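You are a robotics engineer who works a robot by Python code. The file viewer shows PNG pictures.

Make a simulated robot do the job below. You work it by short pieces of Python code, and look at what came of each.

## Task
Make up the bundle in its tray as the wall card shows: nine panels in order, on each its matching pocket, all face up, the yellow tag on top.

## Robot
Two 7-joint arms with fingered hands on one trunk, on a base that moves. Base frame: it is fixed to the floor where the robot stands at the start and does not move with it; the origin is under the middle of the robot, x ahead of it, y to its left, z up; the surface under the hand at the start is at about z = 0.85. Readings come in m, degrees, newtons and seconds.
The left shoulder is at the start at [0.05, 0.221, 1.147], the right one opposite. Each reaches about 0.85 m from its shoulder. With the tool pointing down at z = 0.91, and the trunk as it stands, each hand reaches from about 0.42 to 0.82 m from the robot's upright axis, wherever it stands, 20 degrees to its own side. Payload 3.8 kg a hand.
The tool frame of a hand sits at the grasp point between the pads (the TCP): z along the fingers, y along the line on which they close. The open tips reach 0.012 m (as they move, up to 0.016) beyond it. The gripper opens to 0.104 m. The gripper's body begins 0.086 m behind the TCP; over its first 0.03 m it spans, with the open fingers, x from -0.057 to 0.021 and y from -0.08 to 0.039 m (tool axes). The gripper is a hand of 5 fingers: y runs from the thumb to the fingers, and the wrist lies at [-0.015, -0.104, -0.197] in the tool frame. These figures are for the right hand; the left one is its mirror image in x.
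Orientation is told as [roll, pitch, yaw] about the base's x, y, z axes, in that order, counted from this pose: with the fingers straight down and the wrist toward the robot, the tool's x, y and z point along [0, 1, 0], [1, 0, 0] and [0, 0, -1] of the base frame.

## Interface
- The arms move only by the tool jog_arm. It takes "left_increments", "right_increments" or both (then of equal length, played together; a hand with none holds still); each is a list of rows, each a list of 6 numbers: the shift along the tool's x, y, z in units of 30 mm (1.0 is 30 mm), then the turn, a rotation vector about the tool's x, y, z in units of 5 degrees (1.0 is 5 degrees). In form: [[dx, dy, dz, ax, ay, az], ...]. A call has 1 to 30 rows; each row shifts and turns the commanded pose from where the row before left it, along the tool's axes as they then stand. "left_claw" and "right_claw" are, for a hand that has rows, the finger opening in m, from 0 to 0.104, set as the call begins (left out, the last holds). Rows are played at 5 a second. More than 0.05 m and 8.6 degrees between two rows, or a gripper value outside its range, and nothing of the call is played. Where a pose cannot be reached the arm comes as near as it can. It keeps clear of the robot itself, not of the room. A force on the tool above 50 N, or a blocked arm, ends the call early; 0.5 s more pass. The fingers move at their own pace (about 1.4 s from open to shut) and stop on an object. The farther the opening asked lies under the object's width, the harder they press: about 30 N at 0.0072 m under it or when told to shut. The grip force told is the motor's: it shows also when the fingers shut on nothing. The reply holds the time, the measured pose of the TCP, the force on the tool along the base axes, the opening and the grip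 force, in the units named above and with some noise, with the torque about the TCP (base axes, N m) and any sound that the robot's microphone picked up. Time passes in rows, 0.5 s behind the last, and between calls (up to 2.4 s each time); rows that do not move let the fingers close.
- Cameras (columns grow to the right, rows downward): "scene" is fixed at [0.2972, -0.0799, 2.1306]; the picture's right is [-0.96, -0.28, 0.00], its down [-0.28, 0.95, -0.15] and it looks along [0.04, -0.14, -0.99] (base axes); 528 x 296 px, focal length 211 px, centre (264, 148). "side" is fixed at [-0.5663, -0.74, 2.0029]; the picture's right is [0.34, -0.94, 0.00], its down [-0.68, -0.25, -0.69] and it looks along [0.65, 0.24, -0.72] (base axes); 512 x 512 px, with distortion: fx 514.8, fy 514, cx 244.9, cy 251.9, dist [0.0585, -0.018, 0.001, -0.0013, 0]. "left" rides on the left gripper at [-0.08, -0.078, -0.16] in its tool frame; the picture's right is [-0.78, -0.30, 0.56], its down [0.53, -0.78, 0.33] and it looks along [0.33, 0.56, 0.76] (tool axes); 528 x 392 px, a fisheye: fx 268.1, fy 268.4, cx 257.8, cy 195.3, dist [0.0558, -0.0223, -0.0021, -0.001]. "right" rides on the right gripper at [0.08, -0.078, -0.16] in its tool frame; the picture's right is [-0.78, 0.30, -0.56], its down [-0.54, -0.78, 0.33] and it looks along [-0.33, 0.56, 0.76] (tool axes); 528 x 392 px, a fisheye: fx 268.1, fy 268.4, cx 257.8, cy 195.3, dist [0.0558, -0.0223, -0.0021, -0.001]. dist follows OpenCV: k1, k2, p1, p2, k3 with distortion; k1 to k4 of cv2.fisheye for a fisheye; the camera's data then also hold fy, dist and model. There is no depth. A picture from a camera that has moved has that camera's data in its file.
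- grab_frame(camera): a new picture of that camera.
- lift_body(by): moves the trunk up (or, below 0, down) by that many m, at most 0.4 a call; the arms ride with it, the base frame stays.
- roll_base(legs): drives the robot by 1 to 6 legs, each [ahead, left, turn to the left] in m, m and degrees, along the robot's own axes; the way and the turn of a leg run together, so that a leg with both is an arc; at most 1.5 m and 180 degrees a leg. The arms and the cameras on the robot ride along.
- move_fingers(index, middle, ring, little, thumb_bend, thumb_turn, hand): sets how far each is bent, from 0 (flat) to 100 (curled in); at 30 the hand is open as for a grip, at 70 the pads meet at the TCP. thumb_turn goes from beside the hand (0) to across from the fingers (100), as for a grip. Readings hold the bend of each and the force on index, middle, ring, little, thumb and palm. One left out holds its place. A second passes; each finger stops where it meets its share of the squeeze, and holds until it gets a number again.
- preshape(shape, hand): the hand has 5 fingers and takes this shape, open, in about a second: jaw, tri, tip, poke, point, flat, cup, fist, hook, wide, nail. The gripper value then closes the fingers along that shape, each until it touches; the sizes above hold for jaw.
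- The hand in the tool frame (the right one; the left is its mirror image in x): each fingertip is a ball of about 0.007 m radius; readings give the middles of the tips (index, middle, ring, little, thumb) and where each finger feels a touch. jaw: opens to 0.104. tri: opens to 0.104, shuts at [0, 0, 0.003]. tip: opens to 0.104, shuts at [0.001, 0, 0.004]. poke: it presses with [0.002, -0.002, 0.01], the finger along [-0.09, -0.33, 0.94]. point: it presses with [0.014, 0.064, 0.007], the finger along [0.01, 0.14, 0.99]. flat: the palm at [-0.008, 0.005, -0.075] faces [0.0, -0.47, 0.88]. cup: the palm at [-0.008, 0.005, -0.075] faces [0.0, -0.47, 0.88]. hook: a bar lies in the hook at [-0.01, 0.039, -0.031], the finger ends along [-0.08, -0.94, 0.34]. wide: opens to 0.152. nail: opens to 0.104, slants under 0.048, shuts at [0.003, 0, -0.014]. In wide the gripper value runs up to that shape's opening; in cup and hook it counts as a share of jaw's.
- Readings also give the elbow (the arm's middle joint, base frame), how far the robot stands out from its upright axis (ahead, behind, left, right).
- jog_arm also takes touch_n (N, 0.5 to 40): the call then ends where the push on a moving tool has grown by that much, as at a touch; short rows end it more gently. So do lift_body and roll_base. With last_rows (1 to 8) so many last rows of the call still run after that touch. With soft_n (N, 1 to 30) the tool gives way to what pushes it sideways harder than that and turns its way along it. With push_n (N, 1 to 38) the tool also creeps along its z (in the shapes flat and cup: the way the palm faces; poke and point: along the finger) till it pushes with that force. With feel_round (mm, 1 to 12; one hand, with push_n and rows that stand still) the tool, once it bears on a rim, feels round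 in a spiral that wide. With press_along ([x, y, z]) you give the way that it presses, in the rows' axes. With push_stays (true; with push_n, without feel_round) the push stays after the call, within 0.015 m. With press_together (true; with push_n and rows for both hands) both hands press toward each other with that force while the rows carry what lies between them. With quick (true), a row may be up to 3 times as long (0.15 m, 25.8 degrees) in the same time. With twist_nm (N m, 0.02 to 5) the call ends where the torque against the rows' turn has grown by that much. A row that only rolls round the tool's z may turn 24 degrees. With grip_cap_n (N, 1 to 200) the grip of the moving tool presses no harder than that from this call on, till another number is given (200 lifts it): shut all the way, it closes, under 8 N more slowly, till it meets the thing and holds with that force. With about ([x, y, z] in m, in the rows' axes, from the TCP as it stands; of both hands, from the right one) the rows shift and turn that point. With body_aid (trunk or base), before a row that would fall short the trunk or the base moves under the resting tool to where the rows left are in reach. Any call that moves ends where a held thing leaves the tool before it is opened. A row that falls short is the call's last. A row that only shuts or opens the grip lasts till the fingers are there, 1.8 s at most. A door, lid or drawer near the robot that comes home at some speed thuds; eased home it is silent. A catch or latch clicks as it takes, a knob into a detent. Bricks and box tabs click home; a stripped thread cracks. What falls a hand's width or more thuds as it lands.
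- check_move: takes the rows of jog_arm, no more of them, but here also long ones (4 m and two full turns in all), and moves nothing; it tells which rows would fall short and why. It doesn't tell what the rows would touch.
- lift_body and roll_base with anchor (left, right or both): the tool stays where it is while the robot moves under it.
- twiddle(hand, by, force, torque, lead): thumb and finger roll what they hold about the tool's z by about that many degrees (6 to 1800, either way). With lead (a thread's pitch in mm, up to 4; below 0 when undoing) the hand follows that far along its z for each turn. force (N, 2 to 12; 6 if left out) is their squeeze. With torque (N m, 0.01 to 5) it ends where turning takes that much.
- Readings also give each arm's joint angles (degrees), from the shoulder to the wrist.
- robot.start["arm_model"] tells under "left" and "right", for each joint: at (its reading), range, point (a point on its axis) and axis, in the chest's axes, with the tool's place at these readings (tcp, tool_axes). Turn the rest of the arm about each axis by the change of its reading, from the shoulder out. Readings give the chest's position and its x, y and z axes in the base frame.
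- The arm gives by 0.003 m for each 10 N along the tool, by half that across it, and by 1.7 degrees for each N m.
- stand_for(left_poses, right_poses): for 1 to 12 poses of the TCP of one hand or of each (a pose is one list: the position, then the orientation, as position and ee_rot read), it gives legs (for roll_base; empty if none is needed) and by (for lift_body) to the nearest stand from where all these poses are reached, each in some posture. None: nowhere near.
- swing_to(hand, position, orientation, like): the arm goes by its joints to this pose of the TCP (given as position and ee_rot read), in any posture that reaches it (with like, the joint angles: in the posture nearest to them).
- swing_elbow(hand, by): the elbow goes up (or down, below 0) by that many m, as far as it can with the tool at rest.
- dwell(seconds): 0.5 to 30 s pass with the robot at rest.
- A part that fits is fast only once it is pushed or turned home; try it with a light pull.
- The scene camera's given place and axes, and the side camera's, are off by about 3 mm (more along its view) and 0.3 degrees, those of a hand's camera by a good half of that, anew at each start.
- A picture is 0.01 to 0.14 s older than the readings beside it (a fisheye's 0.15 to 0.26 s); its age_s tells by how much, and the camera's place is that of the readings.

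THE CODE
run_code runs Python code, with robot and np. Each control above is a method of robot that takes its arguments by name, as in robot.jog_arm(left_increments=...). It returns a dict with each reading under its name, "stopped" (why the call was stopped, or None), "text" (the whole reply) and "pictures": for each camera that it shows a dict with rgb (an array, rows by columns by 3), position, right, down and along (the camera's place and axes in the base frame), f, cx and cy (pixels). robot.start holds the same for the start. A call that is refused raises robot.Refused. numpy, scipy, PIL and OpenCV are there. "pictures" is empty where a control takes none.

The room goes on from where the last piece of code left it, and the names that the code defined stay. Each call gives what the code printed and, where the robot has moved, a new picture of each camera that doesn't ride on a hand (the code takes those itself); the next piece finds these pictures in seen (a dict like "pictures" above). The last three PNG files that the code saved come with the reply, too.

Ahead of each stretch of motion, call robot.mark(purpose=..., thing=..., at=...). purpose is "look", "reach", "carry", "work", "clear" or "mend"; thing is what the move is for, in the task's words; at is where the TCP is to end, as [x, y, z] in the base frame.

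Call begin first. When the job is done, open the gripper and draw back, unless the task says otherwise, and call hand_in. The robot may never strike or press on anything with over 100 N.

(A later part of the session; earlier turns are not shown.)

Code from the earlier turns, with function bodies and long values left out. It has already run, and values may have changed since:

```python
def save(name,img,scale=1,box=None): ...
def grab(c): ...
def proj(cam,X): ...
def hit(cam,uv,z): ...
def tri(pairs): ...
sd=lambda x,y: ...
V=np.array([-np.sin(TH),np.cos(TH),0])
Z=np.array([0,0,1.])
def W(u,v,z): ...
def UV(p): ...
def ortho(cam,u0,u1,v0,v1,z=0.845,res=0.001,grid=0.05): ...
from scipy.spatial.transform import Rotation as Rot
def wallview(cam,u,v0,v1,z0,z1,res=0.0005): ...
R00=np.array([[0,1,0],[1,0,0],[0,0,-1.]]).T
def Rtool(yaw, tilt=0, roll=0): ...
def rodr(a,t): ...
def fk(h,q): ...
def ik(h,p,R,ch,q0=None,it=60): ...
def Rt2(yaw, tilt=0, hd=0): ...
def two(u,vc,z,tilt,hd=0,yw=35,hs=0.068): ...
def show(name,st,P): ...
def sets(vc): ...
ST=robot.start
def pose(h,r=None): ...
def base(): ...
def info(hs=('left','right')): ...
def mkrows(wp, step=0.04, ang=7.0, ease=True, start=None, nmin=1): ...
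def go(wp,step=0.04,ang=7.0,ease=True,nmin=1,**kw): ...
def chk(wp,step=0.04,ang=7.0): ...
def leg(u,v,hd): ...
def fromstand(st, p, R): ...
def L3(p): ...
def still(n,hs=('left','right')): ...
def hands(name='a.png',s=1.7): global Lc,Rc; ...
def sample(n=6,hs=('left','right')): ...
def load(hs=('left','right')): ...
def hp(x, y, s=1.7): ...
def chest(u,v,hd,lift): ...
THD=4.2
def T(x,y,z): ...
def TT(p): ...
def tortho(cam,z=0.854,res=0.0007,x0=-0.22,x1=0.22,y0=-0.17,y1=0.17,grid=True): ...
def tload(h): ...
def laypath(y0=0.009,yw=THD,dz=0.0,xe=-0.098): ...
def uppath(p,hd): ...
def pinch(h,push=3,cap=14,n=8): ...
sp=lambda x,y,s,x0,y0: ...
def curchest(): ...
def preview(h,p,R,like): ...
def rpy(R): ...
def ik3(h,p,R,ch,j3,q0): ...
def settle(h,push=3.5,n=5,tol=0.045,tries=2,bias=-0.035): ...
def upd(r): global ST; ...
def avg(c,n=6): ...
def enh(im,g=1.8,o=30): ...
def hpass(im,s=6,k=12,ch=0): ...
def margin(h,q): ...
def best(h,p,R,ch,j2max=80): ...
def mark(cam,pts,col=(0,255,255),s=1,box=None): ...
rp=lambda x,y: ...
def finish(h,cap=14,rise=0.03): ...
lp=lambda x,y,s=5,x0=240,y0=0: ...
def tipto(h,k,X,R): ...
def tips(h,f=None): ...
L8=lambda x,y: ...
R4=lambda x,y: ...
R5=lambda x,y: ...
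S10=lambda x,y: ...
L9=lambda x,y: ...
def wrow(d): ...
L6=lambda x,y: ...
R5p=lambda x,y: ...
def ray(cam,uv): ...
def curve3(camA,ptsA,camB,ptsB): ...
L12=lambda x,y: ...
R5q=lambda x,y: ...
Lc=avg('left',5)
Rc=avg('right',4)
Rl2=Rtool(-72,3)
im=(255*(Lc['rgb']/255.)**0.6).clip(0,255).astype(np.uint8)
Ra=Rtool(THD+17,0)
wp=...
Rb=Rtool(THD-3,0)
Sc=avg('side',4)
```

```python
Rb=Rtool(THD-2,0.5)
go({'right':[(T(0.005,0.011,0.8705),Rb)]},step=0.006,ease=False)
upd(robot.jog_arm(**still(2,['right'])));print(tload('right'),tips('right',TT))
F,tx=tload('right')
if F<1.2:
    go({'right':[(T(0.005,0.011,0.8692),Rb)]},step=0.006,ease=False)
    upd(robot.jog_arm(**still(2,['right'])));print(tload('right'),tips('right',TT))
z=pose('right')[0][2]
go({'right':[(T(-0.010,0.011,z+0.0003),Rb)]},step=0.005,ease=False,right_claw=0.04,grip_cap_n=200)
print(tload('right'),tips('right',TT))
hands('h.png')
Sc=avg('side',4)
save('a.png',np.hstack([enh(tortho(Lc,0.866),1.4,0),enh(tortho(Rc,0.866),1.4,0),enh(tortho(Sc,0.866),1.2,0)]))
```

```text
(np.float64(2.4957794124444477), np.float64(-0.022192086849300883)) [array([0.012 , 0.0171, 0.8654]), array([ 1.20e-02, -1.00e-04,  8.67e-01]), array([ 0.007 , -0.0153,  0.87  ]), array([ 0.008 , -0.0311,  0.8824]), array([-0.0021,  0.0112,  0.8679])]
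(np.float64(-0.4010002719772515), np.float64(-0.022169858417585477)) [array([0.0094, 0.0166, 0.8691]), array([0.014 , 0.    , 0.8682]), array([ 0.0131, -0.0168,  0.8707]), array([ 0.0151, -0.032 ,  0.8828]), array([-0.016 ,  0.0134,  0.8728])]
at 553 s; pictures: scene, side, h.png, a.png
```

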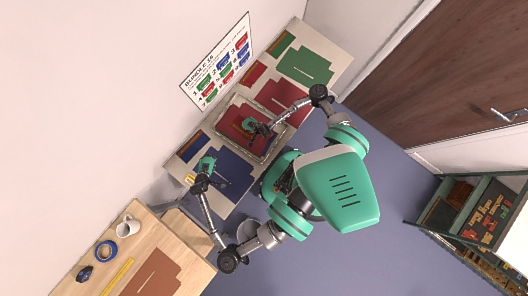

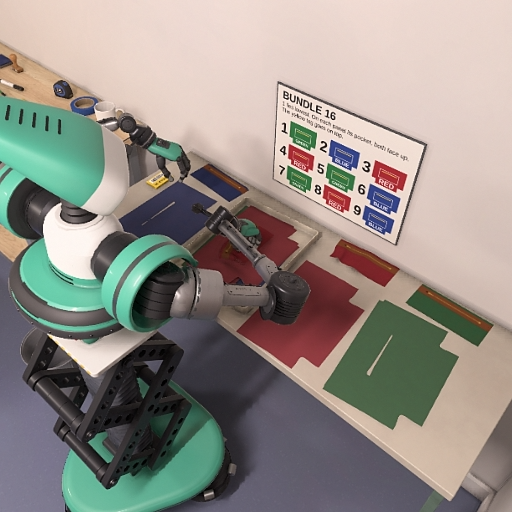

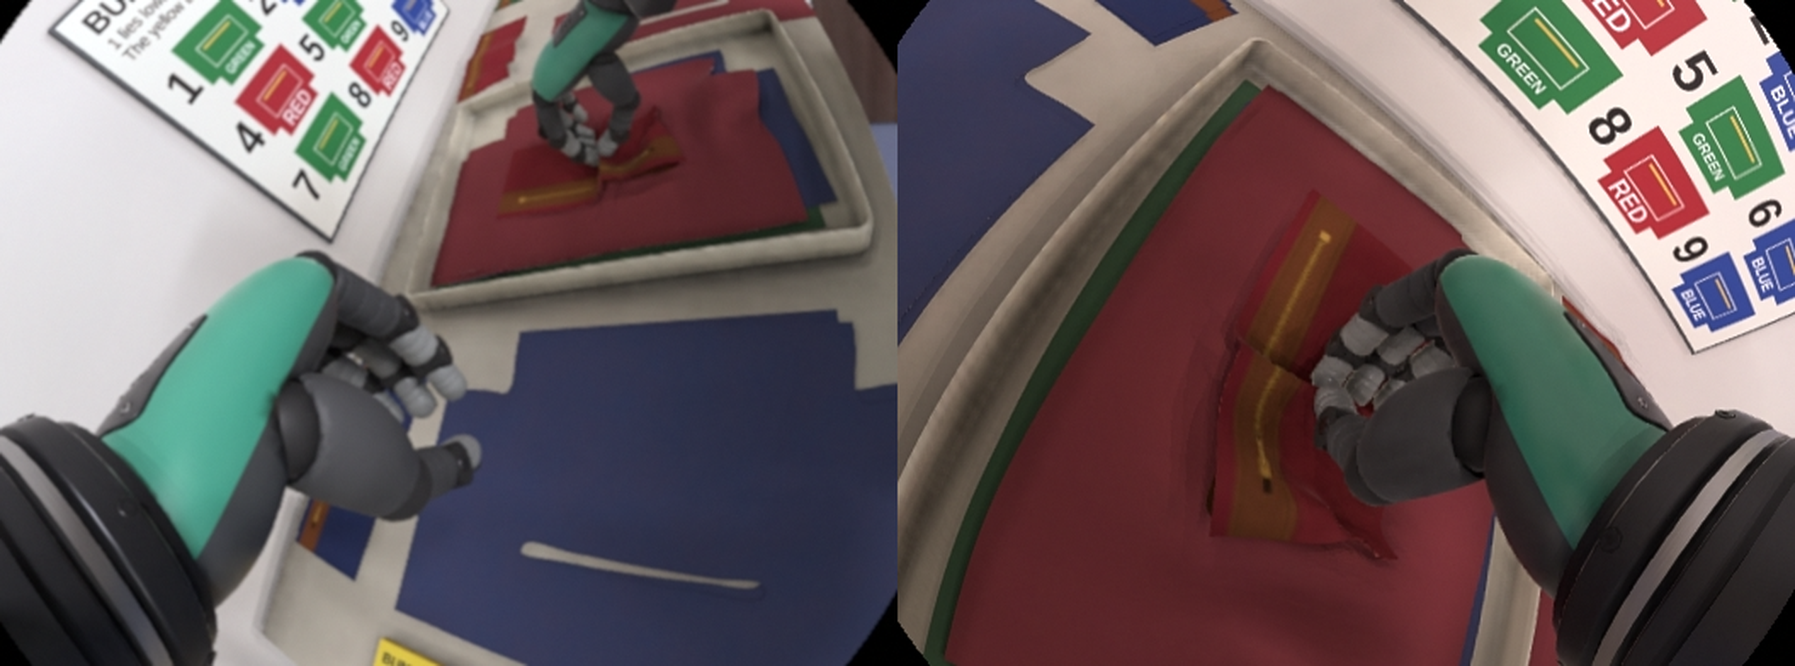

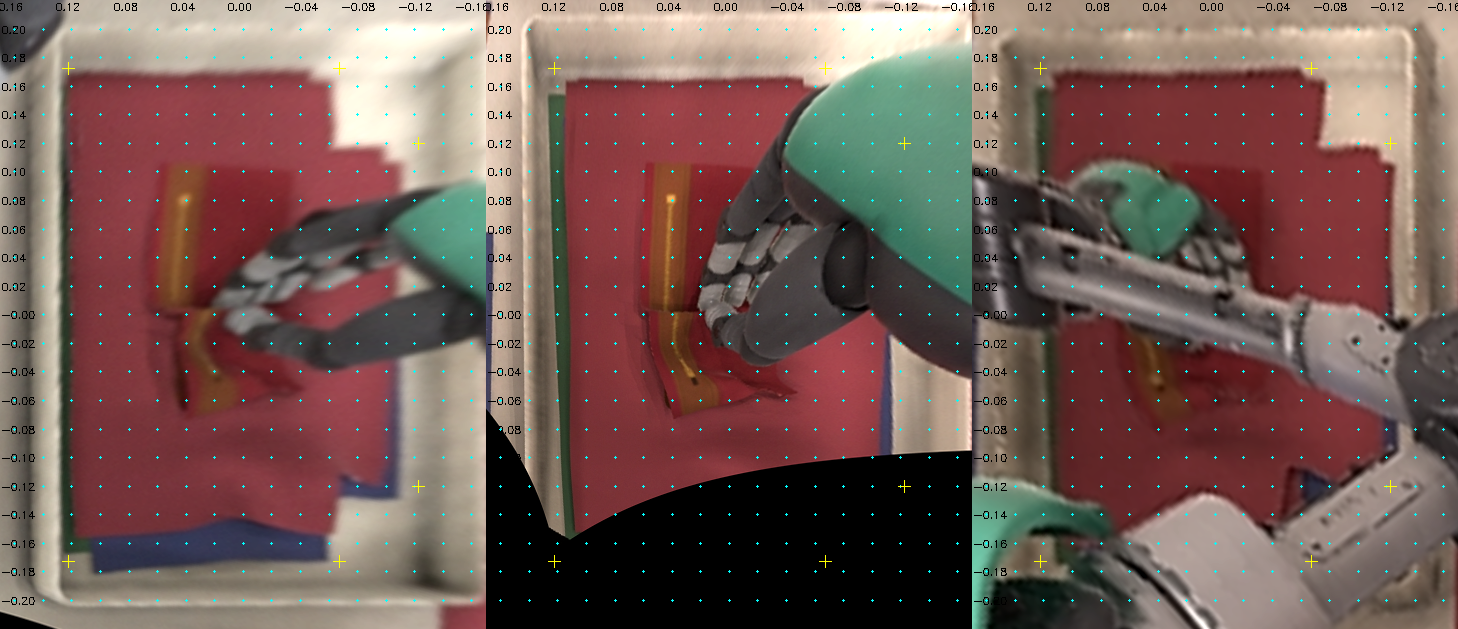

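```python
hands('h.png')
Sc=avg('side',4)
save('a.png',np.hstack([enh(tortho(Lc,0.866),1.4,0),enh(tortho(Rc,0.866),1.4,0),enh(tortho(Sc,0.866),1.2,0)]))
print(ST['text'] if 'text' in ST else '')
```

```text
t: 552.3
left_position: [0.5766, -0.0958, 0.9909]
left_ee_rot: [-0.1, -7.8, -76.7]
left_contact_force: [-0.8, -0.3, -0.8]
left_wrist_torque: [0.04, 0.0, -0.01]
left_gripper_width: 0.0162
left_grasp_force: 0.1
left_shape: jaw
left_bend: [64.0, 64.0, 64.0, 64.0, 64.0, 100.0]
left_finger forces: [0.1, 0.0, 0.0, 0.0, 0.0, 0.0]
left_fingertips: [[-0.0054, 0.0146, 0.0037], [0.0105, 0.0146, 0.0047], [0.027, 0.0167, 0.0006], [0.0423, 0.0177, -0.0115], [0.0, -0.0159, 0.0029]]
left_joint angles: [50.5, 73.0, -46.9, 108.9, 100.0, -53.9, -30.3]
left_elbow: [0.3398, 0.2738, 1.153]
right_position: [0.4708, -0.3504, 0.8704]
right_ee_rot: [0.2, -0.6, -19.8]
right_contact_force: [0.1, 0.3, -0.4]
right_wrist_torque: [-0.01, -0.02, 0.01]
right_gripper_width: 0.033
right_grasp_force: 19.6
right_shape: jaw
right_bend: [62.0, 57.0, 56.0, 56.0, 64.0, 100.0]
right_finger forces: [0.0, 0.0, 0.1, 0.1, 0.0, 0.0]
right_fingertips: [[0.0059, 0.0201, 0.0015], [-0.0105, 0.0252, 0.0024], [-0.0273, 0.0249, -0.0001], [-0.0424, 0.0275, -0.0123], [0.002, -0.0051, -0.0024]]
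right_joint angles: [66.5, 35.8, -85.2, 110.7, 28.2, -77.0, 78.1]
right_elbow: [0.1471, -0.576, 1.0966]
right joints allow a turn about the tool's z of: [110.0, -220.0]
trunk travel left (down, up): [-0.287, 0.169]
robot x, y, heading: [0.0422, -0.1391, -21.7]
stands out: [0.546, 0.377, 0.567, 0.429]
chest position: [0.0364, -0.1343, 1.2163]
chest axes: [[0.9267, -0.3679, -0.0772], [0.369, 0.9294, -0.0001], [0.0718, -0.0284, 0.997]]
at 553 s; pictures: h.png, a.png
```

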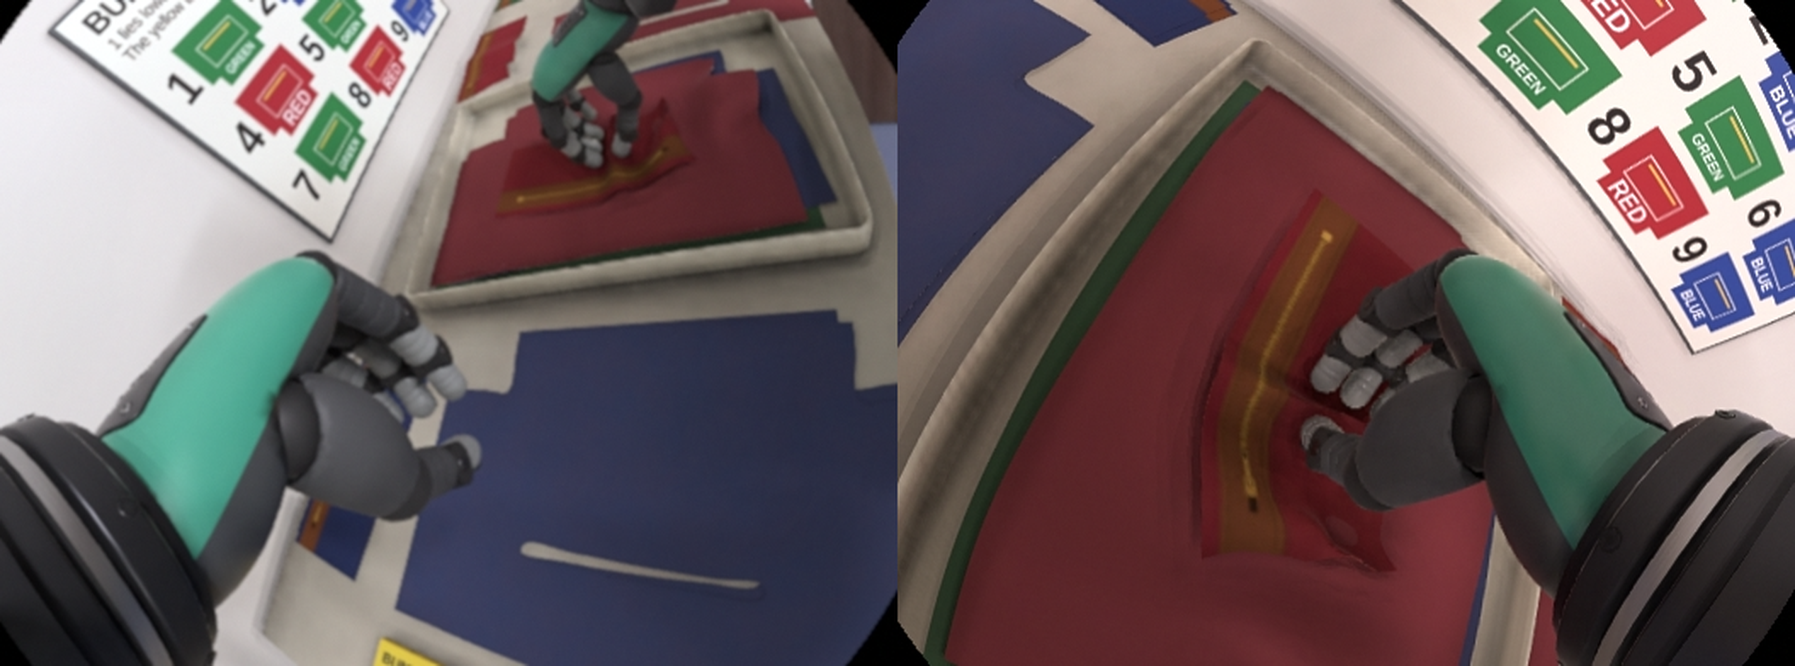

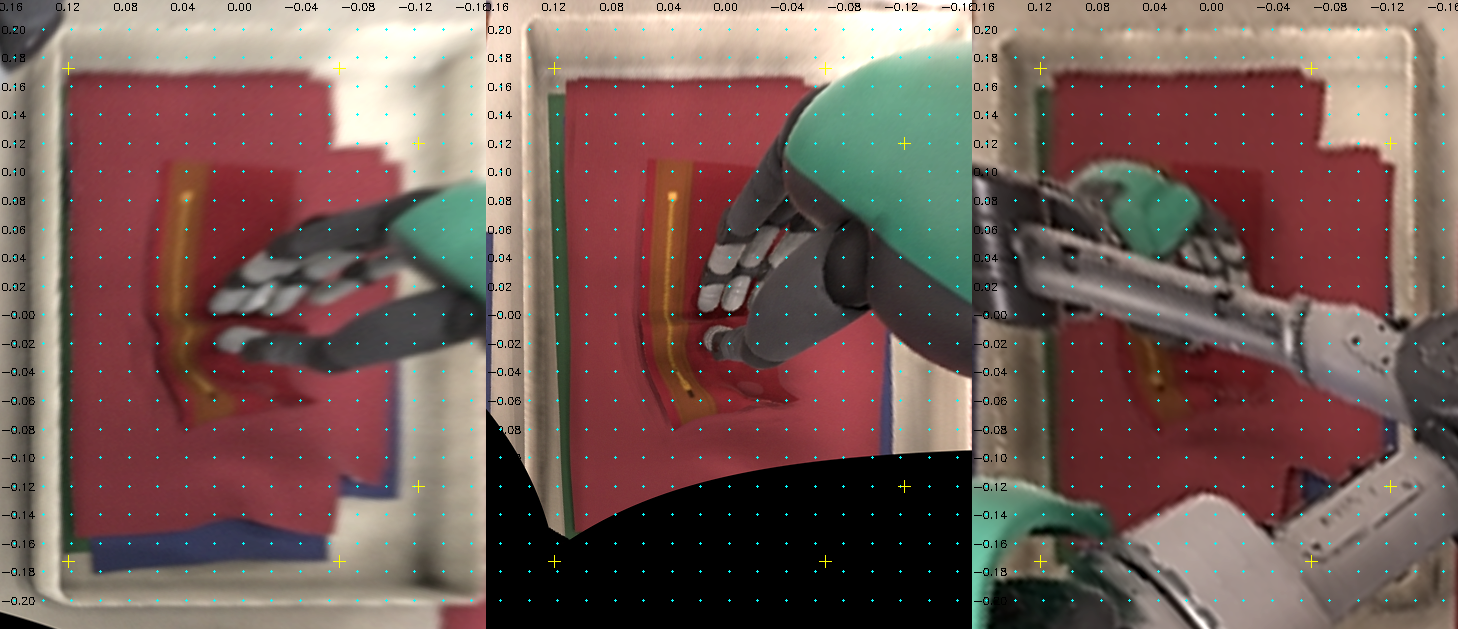

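```python
r=upd(robot.dwell(seconds=0.5))
print({k:v for k,v in r.items() if k.startswith('right_') and k not in('right_joint angles','right_elbow')})
```

```text
{'right_position': [0.4711, -0.3505, 0.8708], 'right_ee_rot': [0.2, -0.7, -19.8], 'right_contact_force': [0.1, -0.2, 1.6], 'right_mean force': [-0.04, 0.08, 1.46], 'right_wrist_torque': [-0.01, 0.02, 0.01], 'right_gripper_width': 0.0218, 'right_grasp_force': 0.4, 'right_shape': 'jaw', 'right_bend': [62.0, 61.0, 65.0, 65.0, 64.0, 100.0], 'right_finger forces': [0.0, 0.0, 0.1, 0.0, 0.1, 0.0], 'right_fingertips': [[0.0065, 0.018, 0.0035], [-0.0112, 0.0194, 0.0025], [-0.0267, 0.0136, -0.0002], [-0.0431, 0.0162, -0.0113], [-0.0005, -0.0134, 0.0019]]}
at 554 s; pictures: scene, side
```

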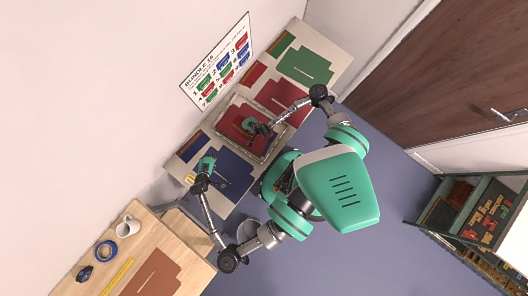

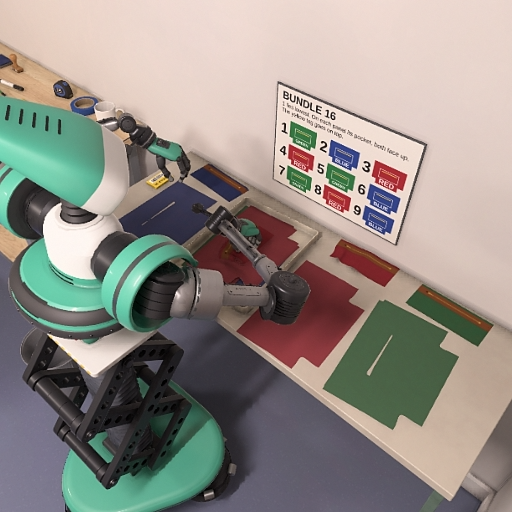

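```python
go({'right':[(T(-0.016,0.011,0.8705),Rb)]},step=0.003,ease=False,right_claw=0.046)
print(ST['right_gripper_width'],tload('right'))
robot.mark(purpose='clear',thing='red pocket on panel 4',at=[float(x) for x in T(-0.06,-0.02,0.93)])
go({'right':[(T(-0.018,0.009,0.895),Rb),(T(-0.06,-0.03,0.935),Rtool(THD,2))]},step=0.02)
info(['right'])
hands('h.png')
Sc=avg('side',4)
save('a.png',np.hstack([enh(tortho(Lc,0.866),1.4,0),enh(tortho(Rc,0.866),1.4,0),enh(tortho(Sc,0.866),1.2,0)]))
```

```text
0.0447 (np.float64(2.9896477972264837), np.float64(0.003595047086362954))
t 556.7 base [ 0.092 -0.113  0.5  ] chest [0.0363, -0.1344, 1.2166] [0.9267, -0.3679, -0.0769]
right uvz [ 0.5208 -0.1917  0.9354] rot [ 0.3 -2.1  3.9] F [0.2, -0.9, 0.3] w 0.0458 g 0.0 ff [0.0, 0.1, 0.0, 0.0, 0.0, 0.0] q [ 69  50 -81 130  33 -82  77] el [ 0.32 -0.53  1.12]
at 557 s; pictures: scene, side, h.png, a.png
```

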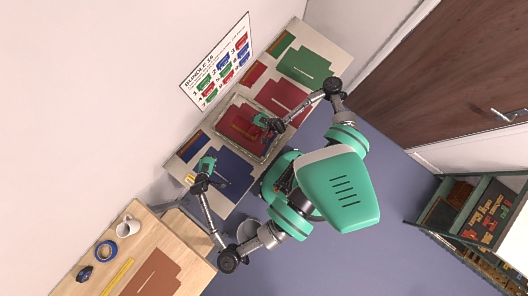

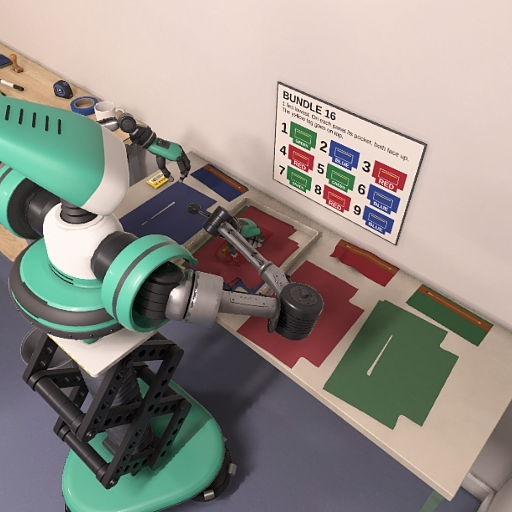

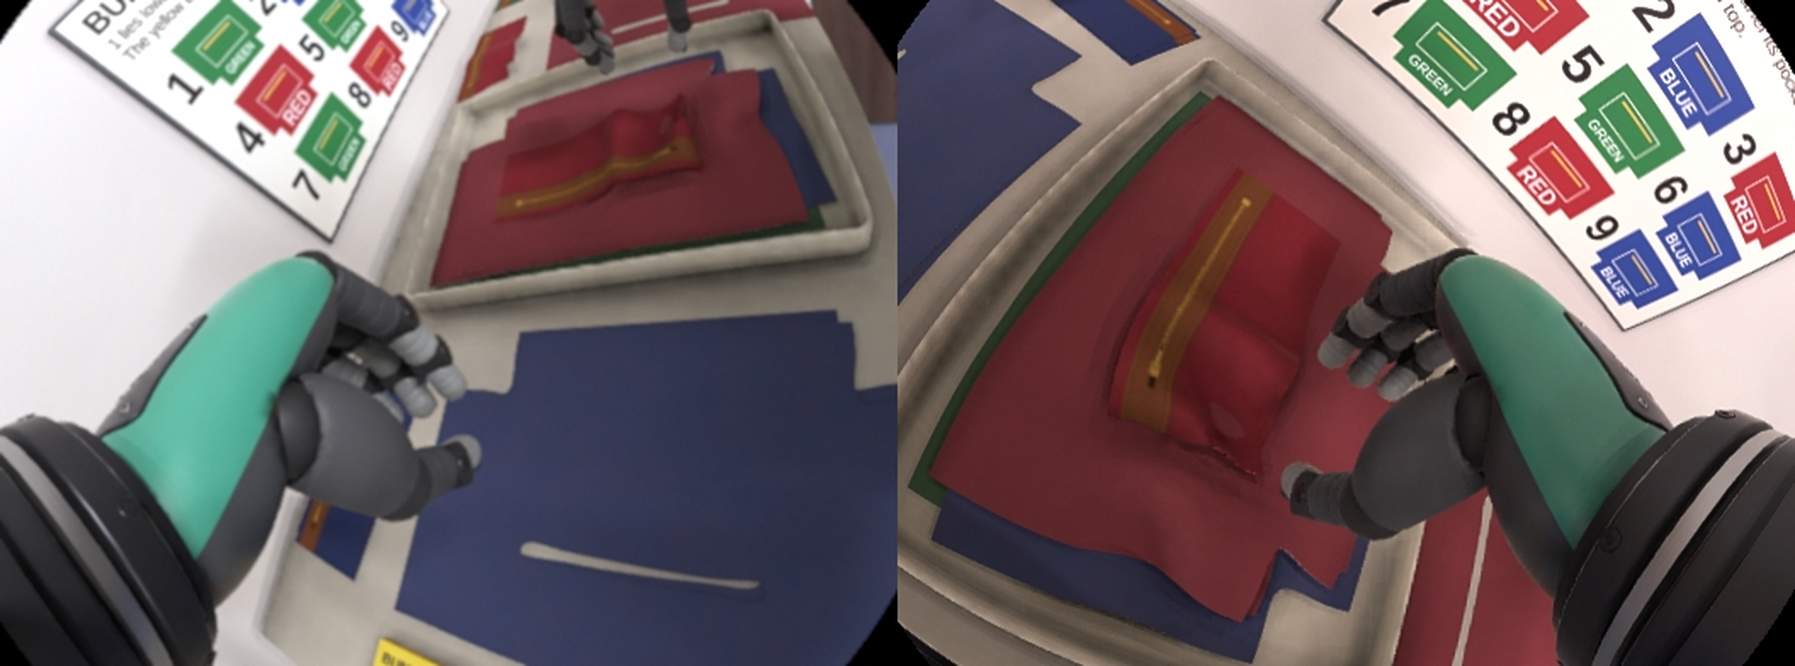

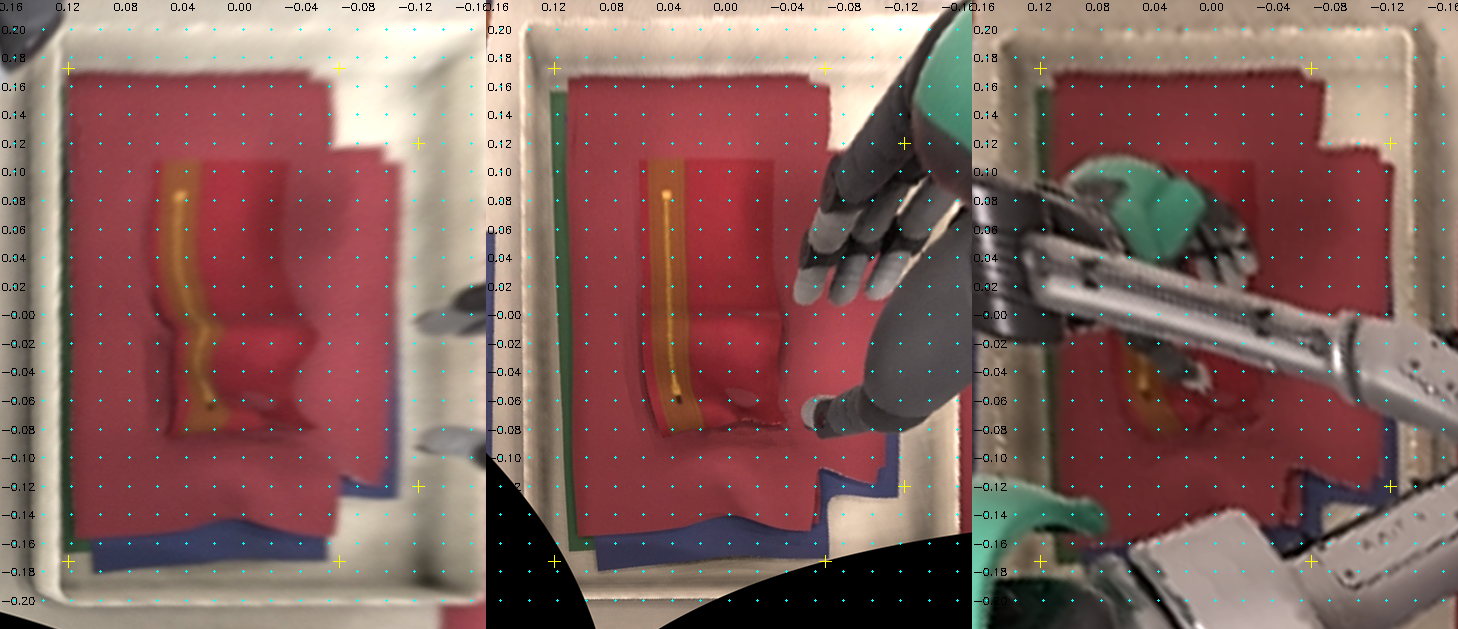

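```python
Sc=avg('side',10);Kc=avg('scene',10)
save('a.png',np.hstack([enh(ortho(Sc,0.3,0.88,-1.0,-0.25,0.853,0.0009),1.2,0),enh(ortho(Kc,0.3,0.88,-1.0,-0.25,0.853,0.0009),1.2,0)]))
for st in [(0.095,-0.27,3),(0.07,-0.30,-3),(0.05,-0.33,-5)]:
    ch=chest(*st,0.06);print(st)
    for nm,p,R in [('pinch',W(0.436,-0.696,0.865),Rtool(6,0)),('up',W(0.63,-0.676,1.17),Rtool(6,20)),('over',T(0.13,0.008,1.18),Rtool(THD,20)),('down',T(-0.068,0.01,0.875),Rtool(THD,0)),('gp',W(0.78,-0.85,0.865),Rtool(-75,0,12))]:
        sc,q,e,el=best('right',p,R,ch);print('  ',nm,np.round(q),round(e,4),np.round(UV(el),2))
```

```text
(0.095, -0.27, 3)
   pinch [-42.  37.  42. 126.  59. -60.  -9.] 0.0 [ 0.01 -0.69  1.04]
   up [ 28.  58.  18. 109.  61. -81.   5.] 0.0 [ 0.24 -0.74  1.08]
   over [ 87.  -2. -59.  74.  22. -88.  56.] 0.0 [ 0.43 -0.44  1.19]
   down [ 31.  -0. -57. 103.  -9. -96.  55.] 0.0 [ 0.28 -0.46  0.95]
   gp [ 69.  29.  -6.  15.  -9. -50.  67.] 0.0144 [ 0.39 -0.62  1.13]
(0.07, -0.3, -3)
   pinch [-29.  51.  24. 124.  52. -59.   4.] 0.0 [ 0.01 -0.75  1.05]
   up [ 55.  65. -22. 103.  65. -68.  15.] 0.0 [ 0.2  -0.79  1.15]
   over [ 93. -18. -60.  50.  23. -77.  52.] 0.0001 [ 0.37 -0.42  1.22]
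   down [ 51.  -4. -73.  88.   9. -90.  68.] 0.0 [ 0.31 -0.48  1.02]
   gp [ 71.  20. -13.  15. -11. -48.  73.] 0.0377 [ 0.35 -0.63  1.12]
(0.05, -0.33, -5)
   pinch [-16.  53.  10. 123.  47. -61.  10.] 0.0 [ 0.01 -0.78  1.04]
   up [ 57.  47. -17. 100.  52. -77.  12.] 0.0 [ 0.23 -0.78  1.1 ]
   over [113. -20. -98.  38.  62. -59.  65.] 0.0356 [ 0.34 -0.45  1.26]
   down [ 54. -13. -74.  75.  11. -85.  67.] 0.0 [ 0.29 -0.48  1.04]
   gp [ 71.  16. -16.  15. -12. -48.  77.] 0.0497 [ 0.33 -0.65  1.12]
at 557 s; pictures: a.png
```

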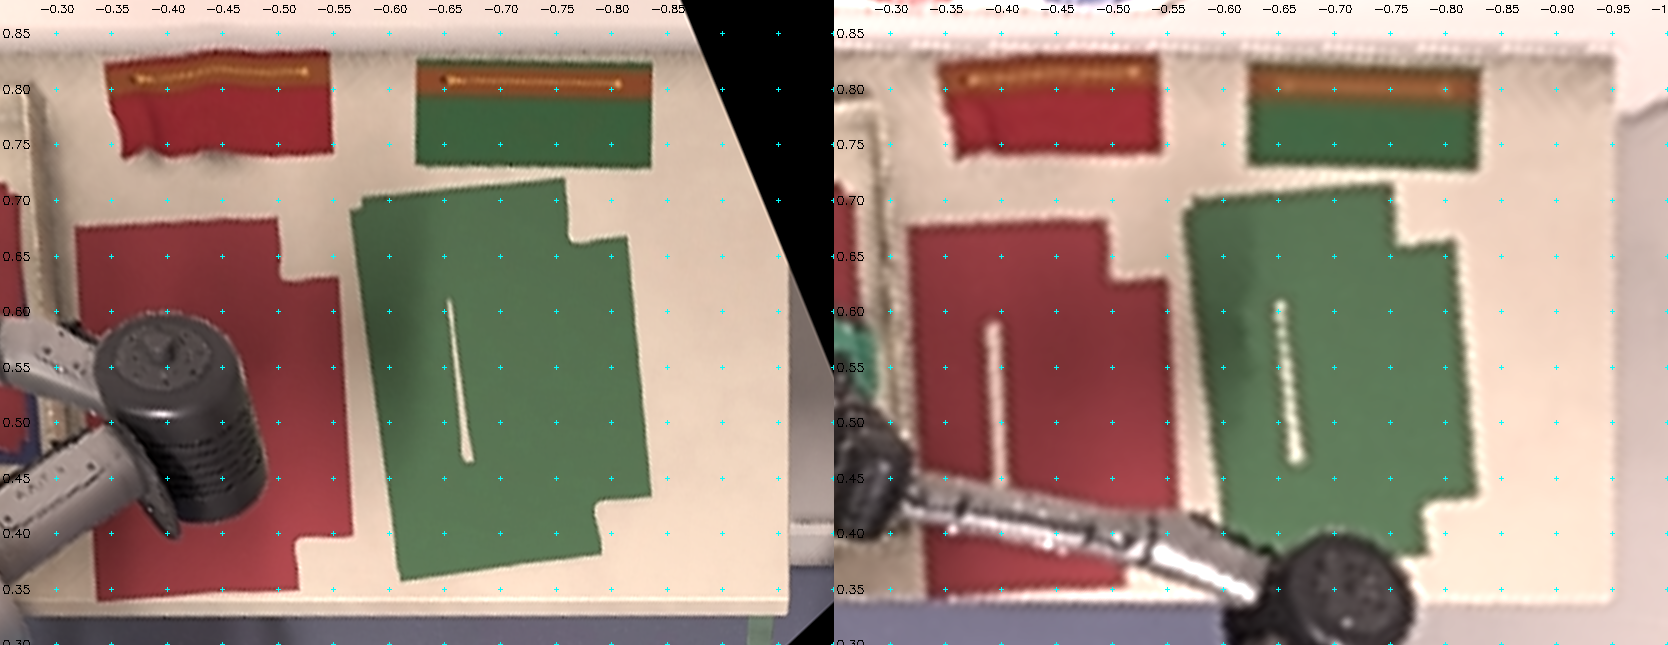

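```python
PG=W(0.438,-0.700,0.866)
robot.mark(purpose='reach',thing='green panel 5',at=[float(x) for x in PG])
upd(robot.roll_base(legs=[leg(0.085,-0.27,2)],anchor='left'))
info(['left','right'])
RG=Rtool(6,0.5)
wp={'right':[(W(0.50,-0.50,0.98),Rtool(8,3)),(W(0.45,-0.68,0.95),Rtool(6,1)),(PG+0.03*Z,RG)]}
c=chk(wp,0.045)
# follow the joints along the whole job with the model
def follow(h,wps,q=None,ch=None,n=6,show=True):
    ch=ch or curchest();q=np.array(ST[h+'_joint angles'] if q is None else q,float);p0,R0=pose(h)
    for p,R in wps:
        rv=Rot.from_matrix(R@R0.T).as_rotvec()
        for s in np.linspace(0,1,n+1)[1:]:
            q,e,el=ik(h,p0+(p-p0)*s,Rot.from_rotvec(rv*s).as_matrix()@R0,ch,q0=q)
        if show: print(np.round(UV(p),3),np.round(q),round(e,4))
        p0,R0=p,R
    return q
follow('right',wp['right']+[(PG,RG)]+uppath(PG,6)+[(T(0.13,0.008,1.18),Rtool(THD,20)),(T(-0.068,0.01,0.875),Rtool(THD,0))])
```

```text
t 560.6 base [ 0.085 -0.27   1.9  ] chest [-0.0283, -0.2785, 1.2155] [0.9357, -0.3443, -0.0773]
left uvz [0.5714 0.1292 0.9889] rot [ -0.1  -8.  -54. ] F [-0.3, 0.3, 0.1] w 0.0162 g 0.0 ff [0.0, 0.1, 0.1, 0.0, 0.1, 0.0] q [ 47  76 -41  87 116 -65 -58] el [0.18 0.23 1.16]
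right uvz [ 0.5174 -0.3385  0.9341] rot [ 0.2 -2.1  5.4] F [-0.2, -0.4, 0.5] w 0.0458 g 0.1 ff [0.1, 0.1, 0.0, 0.0, 0.0, 0.0] q [ 69  50 -81 130  33 -82  77] el [ 0.32 -0.68  1.13]
every row is in reach
right fingertips at the last pose, as now bent (base frame): [[0.171, -0.816, 0.892], [0.166, -0.832, 0.892], [0.161, -0.848, 0.896], [0.159, -0.863, 0.908], [0.11, -0.805, 0.893]]
[ 0.5  -0.5   0.98] [ 71.  88. -75. 140.  50. -59.  57.] 0.0
[ 0.45 -0.68  0.95] [ 65. 117. -81. 130.  76. -31.  19.] 0.0001
[ 0.438 -0.7    0.896] [ 62. 115. -89. 126.  70. -22.  20.] 0.0002
[ 0.438 -0.7    0.866] [ 63. 111. -94. 123.  61. -20.  26.] 0.0002
[ 0.5   -0.694  1.   ] [ 68. 115. -77. 126.  81. -28.  15.] 0.0
[ 0.574 -0.686  1.09 ] [ 72. 105. -65. 118.  83. -37.  16.] 0.0
[ 0.632 -0.68   1.17 ] [ 78.  91. -56. 106.  82. -51.  15.] 0.0
[ 0.709 -0.14   1.18 ] [ 95.   0. -71.  71.  33. -82.  62.] 0.0
[ 0.511 -0.152  0.875] [ 66.  10. -88. 100.  25. -89.  86.] 0.0
at 561 s; pictures: scene, side
```

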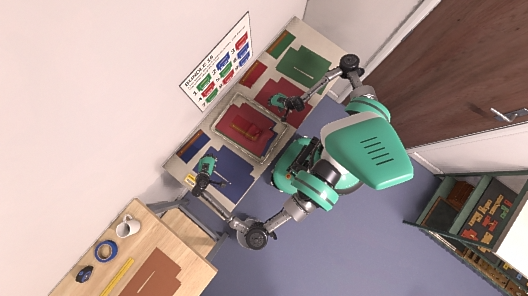

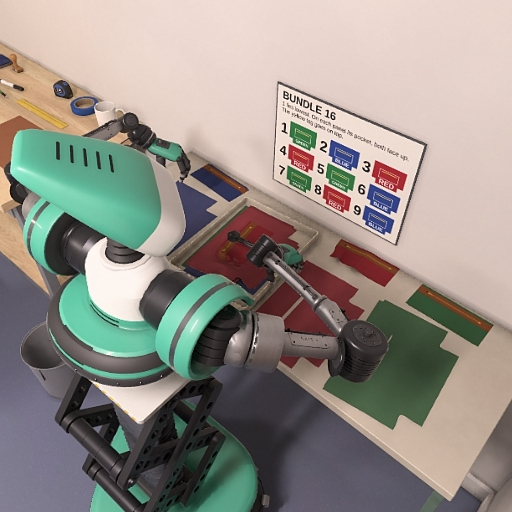

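```python
ph=PG+0.095*Z
for like in ([-25,48,22,130,50,-62,3],[10,60,-10,132,55,-60,5]):
    q1=preview('right',ph,RG,like)
    print('then');
    q=np.array(q1);ch=curchest();p0,R0=ph,RG
    for p,R in [(PG,RG)]+uppath(PG,6)+[(T(0.13,0.008,1.18),Rtool(THD,20)),(T(-0.068,0.01,0.875),Rtool(THD,0))]:
        rv=Rot.from_matrix(R@R0.T).as_rotvec()
        for s in np.linspace(0,1,7)[1:]: q,e,el=ik('right',p0+(p-p0)*s,Rot.from_rotvec(rv*s).as_matrix()@R0,ch,q0=q)
        print('   ',np.round(UV(p),3),np.round(q),round(e,4),np.round(UV(el),2));p0,R0=p,R
def eul(R): return [float(x) for x in Rot.from_matrix(R@R00.T).as_euler('xyz',degrees=True)]
print(eul(pose('right')[1]),ST['right_ee_rot'])
```

```text
goal [-36.  44.  52. 129.  66. -73.  -4.] 0.0001
  tcp [ 0.517 -0.339  0.934] wrist [ 0.41 -0.37  1.13] el [ 0.33 -0.68  1.13]
  tcp [ 0.512 -0.328  0.951] wrist [ 0.42 -0.39  1.15] el [ 0.3  -0.68  1.08]
  tcp [ 0.517 -0.352  0.961] wrist [ 0.43 -0.43  1.15] el [ 0.26 -0.69  1.04]
  tcp [ 0.522 -0.411  0.96 ] wrist [ 0.44 -0.5   1.15] el [ 0.2  -0.69  1.02]
  tcp [ 0.514 -0.496  0.952] wrist [ 0.42 -0.58  1.14] el [ 0.14 -0.7   1.01]
  tcp [ 0.485 -0.597  0.947] wrist [ 0.39 -0.66  1.14] el [ 0.08 -0.71  1.02]
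  tcp [ 0.438 -0.7    0.961] wrist [ 0.33 -0.73  1.16] el [ 0.02 -0.71  1.05]
then
    [ 0.438 -0.7    0.866] [-38.  39.  39. 123.  58. -60.  -9.] 0.0 [ 0.01 -0.69  1.04]
    [ 0.5   -0.694  1.   ] [-28.  49.  47. 126.  65. -67.  -0.] 0.0 [ 0.06 -0.73  1.05]
    [ 0.574 -0.686  1.09 ] [-15.  66.  40. 118.  69. -63.   8.] 0.0 [ 0.12 -0.76  1.11]
    [ 0.632 -0.68   1.17 ] [ -7.  89.  30. 106.  81. -52.  14.] 0.0 [ 0.16 -0.78  1.22]
    [ 0.709 -0.14   1.18 ] [-63. 144.  98. 106.  42. -64.  75.] 0.1234 [ 0.37 -0.63  1.3 ]
    [ 0.511 -0.152  0.875] [-63. 144.  53. 124.  51. -38. 103.] 0.1446 [ 0.37 -0.63  1.29]
goal [-39.  45.  53. 129.  67. -71.  -3.] 0.0001
  tcp [ 0.517 -0.339  0.934] wrist [ 0.41 -0.37  1.13] el [ 0.33 -0.68  1.13]
  tcp [ 0.511 -0.328  0.949] wrist [ 0.42 -0.39  1.14] el [ 0.3  -0.69  1.08]
  tcp [ 0.515 -0.354  0.958] wrist [ 0.43 -0.44  1.15] el [ 0.25 -0.69  1.04]
  tcp [ 0.519 -0.413  0.956] wrist [ 0.44 -0.5   1.14] el [ 0.2  -0.7   1.02]
  tcp [ 0.511 -0.498  0.948] wrist [ 0.42 -0.58  1.13] el [ 0.14 -0.7   1.01]
  tcp [ 0.483 -0.599  0.944] wrist [ 0.38 -0.66  1.13] el [ 0.08 -0.71  1.03]
  tcp [ 0.438 -0.7    0.961] wrist [ 0.33 -0.73  1.16] el [ 0.02 -0.72  1.06]
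then
    [ 0.438 -0.7    0.866] [-40.  41.  39. 123.  59. -58.  -8.] 0.0 [ 0.01 -0.7   1.05]
    [ 0.5   -0.694  1.   ] [-30.  51.  48. 126.  66. -65.   0.] 0.0 [ 0.06 -0.73  1.06]
    [ 0.574 -0.686  1.09 ] [-18.  67.  42. 118.  70. -61.   9.] 0.0 [ 0.12 -0.77  1.12]
    [ 0.632 -0.68   1.17 ] [-12.  89.  35. 106.  82. -52.  14.] 0.0 [ 0.16 -0.78  1.22]
    [ 0.709 -0.14   1.18 ] [-63. 144.  98. 106.  42. -64.  75.] 0.1234 [ 0.37 -0.63  1.3 ]
    [ 0.511 -0.152  0.875] [-63. 144.  53. 124.  51. -38. 103.] 0.1446 [ 0.37 -0.63  1.29]
[0.2000000000000003, -2.0999999999999965, -16.8] [0.2, -2.1, -16.8]
at 561 s; pictures: none, as the robot has not moved
```

```python
full=wp['right']+[(PG,RG)]+uppath(PG,6)+[(W(0.68,-0.42,1.18),Rtool(5,20)),(T(0.13,0.008,1.18),Rtool(THD,20)),(T(0.085,0.01,1.045),Rtool(THD,15)),(T(-0.068,0.01,0.875),Rtool(THD,0))]
rows=mkrows({'right':full},step=0.075,ang=12,ease=False);print(len(rows['right_increments']))
r=robot.check_move(**rows);print(r['text'])
for hd in (-12,-20):
    ch=chest(0.07,-0.30,hd,0.06);q=np.array(ST['right_joint angles']);print(hd)
    p0,R0=fromstand((0.07,-0.30,hd),*pose('right'))
    pp,RR,_,_=fk('right',q);p0=ch[1]@pp+ch[0];R0=ch[1]@RR
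    for p,R in [(ph,RG),(PG,RG)]+uppath(PG,6):
        rv=Rot.from_matrix(R@R0.T).as_rotvec()
        for s in np.linspace(0,1,7)[1:]: q,e,el=ik('right',p0+(p-p0)*s,Rot.from_rotvec(rv*s).as_matrix()@R0,ch,q0=q)
        print('   ',np.round(UV(p),3),np.round(q),round(e,4),np.round(UV(el),2));p0,R0=p,R
```

```text
24
every row is in reach
right fingertips at the last pose, as now bent (base frame): [[0.445, -0.337, 0.871], [0.44, -0.353, 0.871], [0.435, -0.368, 0.875], [0.432, -0.384, 0.887], [0.385, -0.324, 0.872]]
-12
    [ 0.438 -0.7    0.961] [ 72.  91. -77. 124.  72. -46.  21.] 0.0001 [ 0.02 -0.81  1.21]
    [ 0.438 -0.7    0.866] [ 64.  86. -84. 118.  58. -34.  28.] 0.0 [ 0.04 -0.82  1.19]
    [ 0.5   -0.694  1.   ] [ 74.  85. -75. 119.  69. -42.  24.] 0.0 [ 0.05 -0.82  1.2 ]
    [ 0.574 -0.686  1.09 ] [ 82.  73. -69. 108.  71. -48.  22.] 0.0 [ 0.11 -0.81  1.19]
    [ 0.632 -0.68   1.17 ] [ 90.  61. -66.  94.  74. -55.  17.] 0.0 [ 0.17 -0.79  1.21]
-20
    [ 0.438 -0.7    0.961] [ 74.  77. -77. 117.  72. -50.  19.] 0.0 [ 0.02 -0.81  1.18]
    [ 0.438 -0.7    0.866] [ 66.  73. -83. 112.  60. -39.  22.] 0.0 [ 0.03 -0.81  1.16]
    [ 0.5   -0.694  1.   ] [ 76.  71. -75. 112.  69. -45.  21.] 0.0 [ 0.05 -0.81  1.18]
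    [ 0.574 -0.686  1.09 ] [ 84.  59. -71. 101.  71. -49.  19.] 0.0 [ 0.11 -0.8   1.19]
    [ 0.632 -0.68   1.17 ] [ 92.  47. -68.  86.  74. -54.  14.] 0.0 [ 0.17 -0.78  1.21]
at 561 s; pictures: scene, side
```

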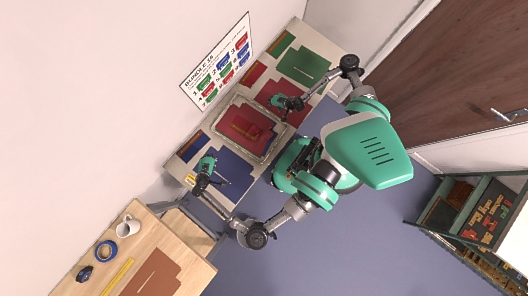

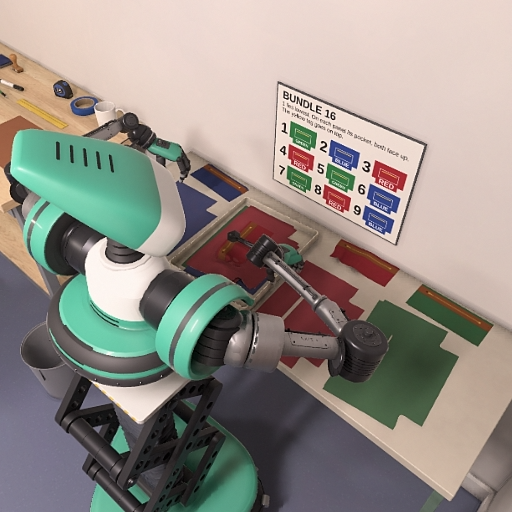

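```python
go(wp,step=0.045,right_claw=0.088,grip_cap_n=200)
info(['right'])
Rc=avg('right',4)
save('r.png',enh(Rc['rgb'],1.5,0),2.2)
save('a.png',enh(ortho(Rc,0.32,0.74,-0.87,-0.54,0.853,0.0005,0.02),1.7,0))
```

```text
t 563.4 base [ 0.085 -0.27   1.9  ] chest [-0.028, -0.2782, 1.2133] [0.9356, -0.3443, -0.0788]
right uvz [ 0.4369 -0.6996  0.896 ] rot [ 0.3 -0.5  6.2] F [-0.5, 0.4, -0.5] w 0.0873 g 0.1 ff [0.1, 0.0, 0.0, 0.1, 0.1, 0.1] q [ 62 115 -89 126  72 -22  18] el [ 0.05 -0.77  1.26]
at 563 s; pictures: scene, side, r.png, a.png
```

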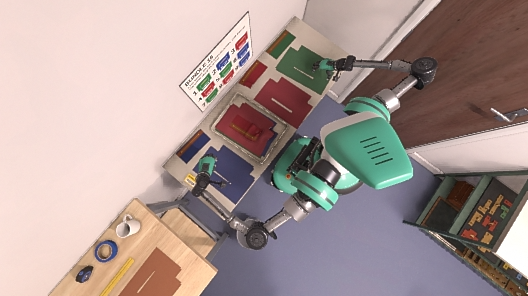

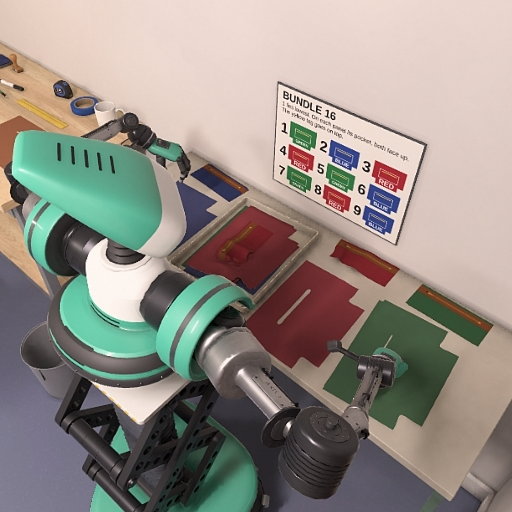

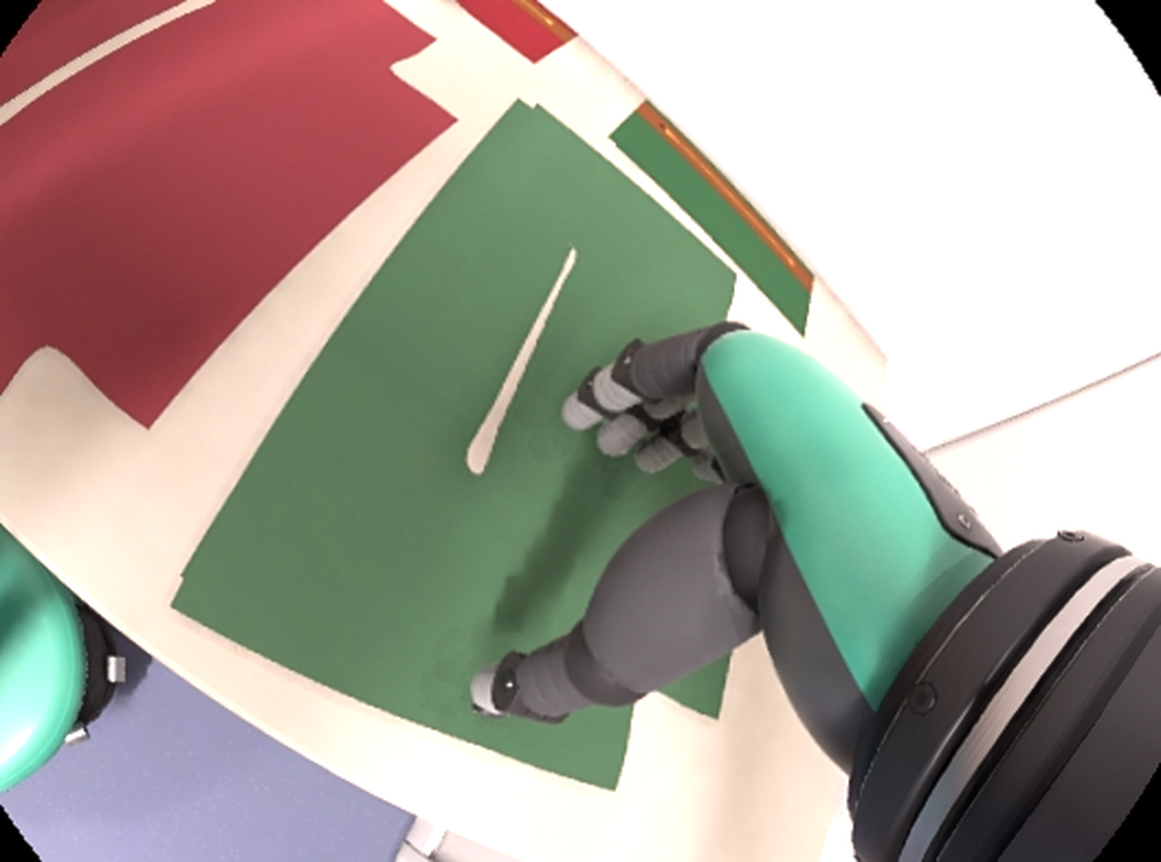

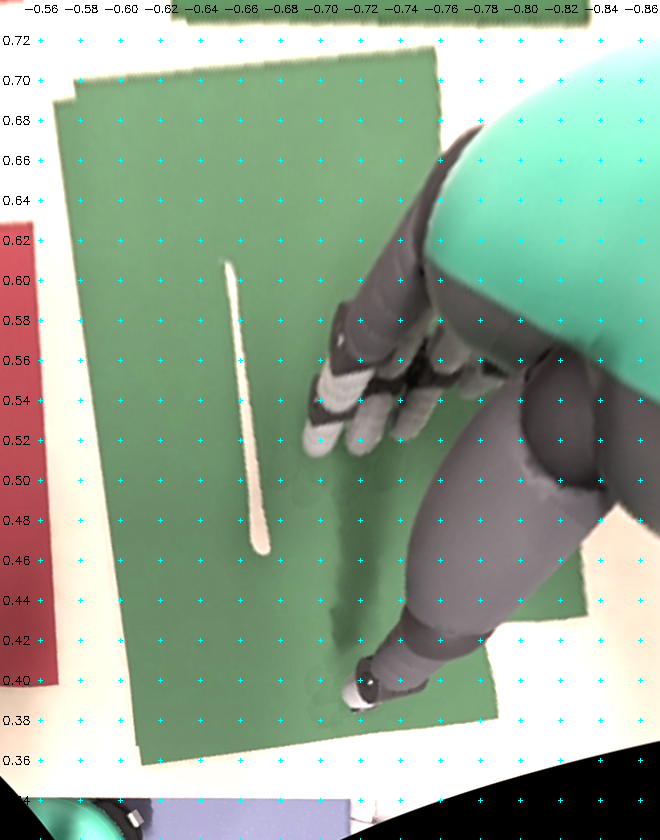

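```python
RG=Rtool(6.5,0.5);PG=W(0.449,-0.703,0.8645)
go({'right':[(PG,RG)]},step=0.015)
settle('right',3,n=4,tol=0.04,bias=-0.02)
upd(robot.jog_arm(**still(4,['right']),right_claw=0.055))
print(ST['right_gripper_width'],tload('right'))
Rc=avg('right',3);Sc=avg('side',4)
save('r.png',enh(Rc['rgb'],1.4,0),2.2)
save('s.png',enh(Sc['rgb'],1.4,0),6,(310,280,470,440))
```

```text
settle F 4.3 tx 0.190 z 0.8624 w 0.0880 g 0.2 [-0.1, -0.8, -15.8]
  settle F 2.5 tx 0.041 z 0.8624 w 0.0880 g 0.1 [-0.5, -0.3, -16.0]
  settle F 3.5 tx -0.179 z 0.8642 w 0.0888 g 0.1 [-0.5, -0.1, -15.8]
0.0355 (np.float64(0.9969848029765942), np.float64(-0.04398811199060642))
at 570 s; pictures: scene, side, r.png, s.png
```

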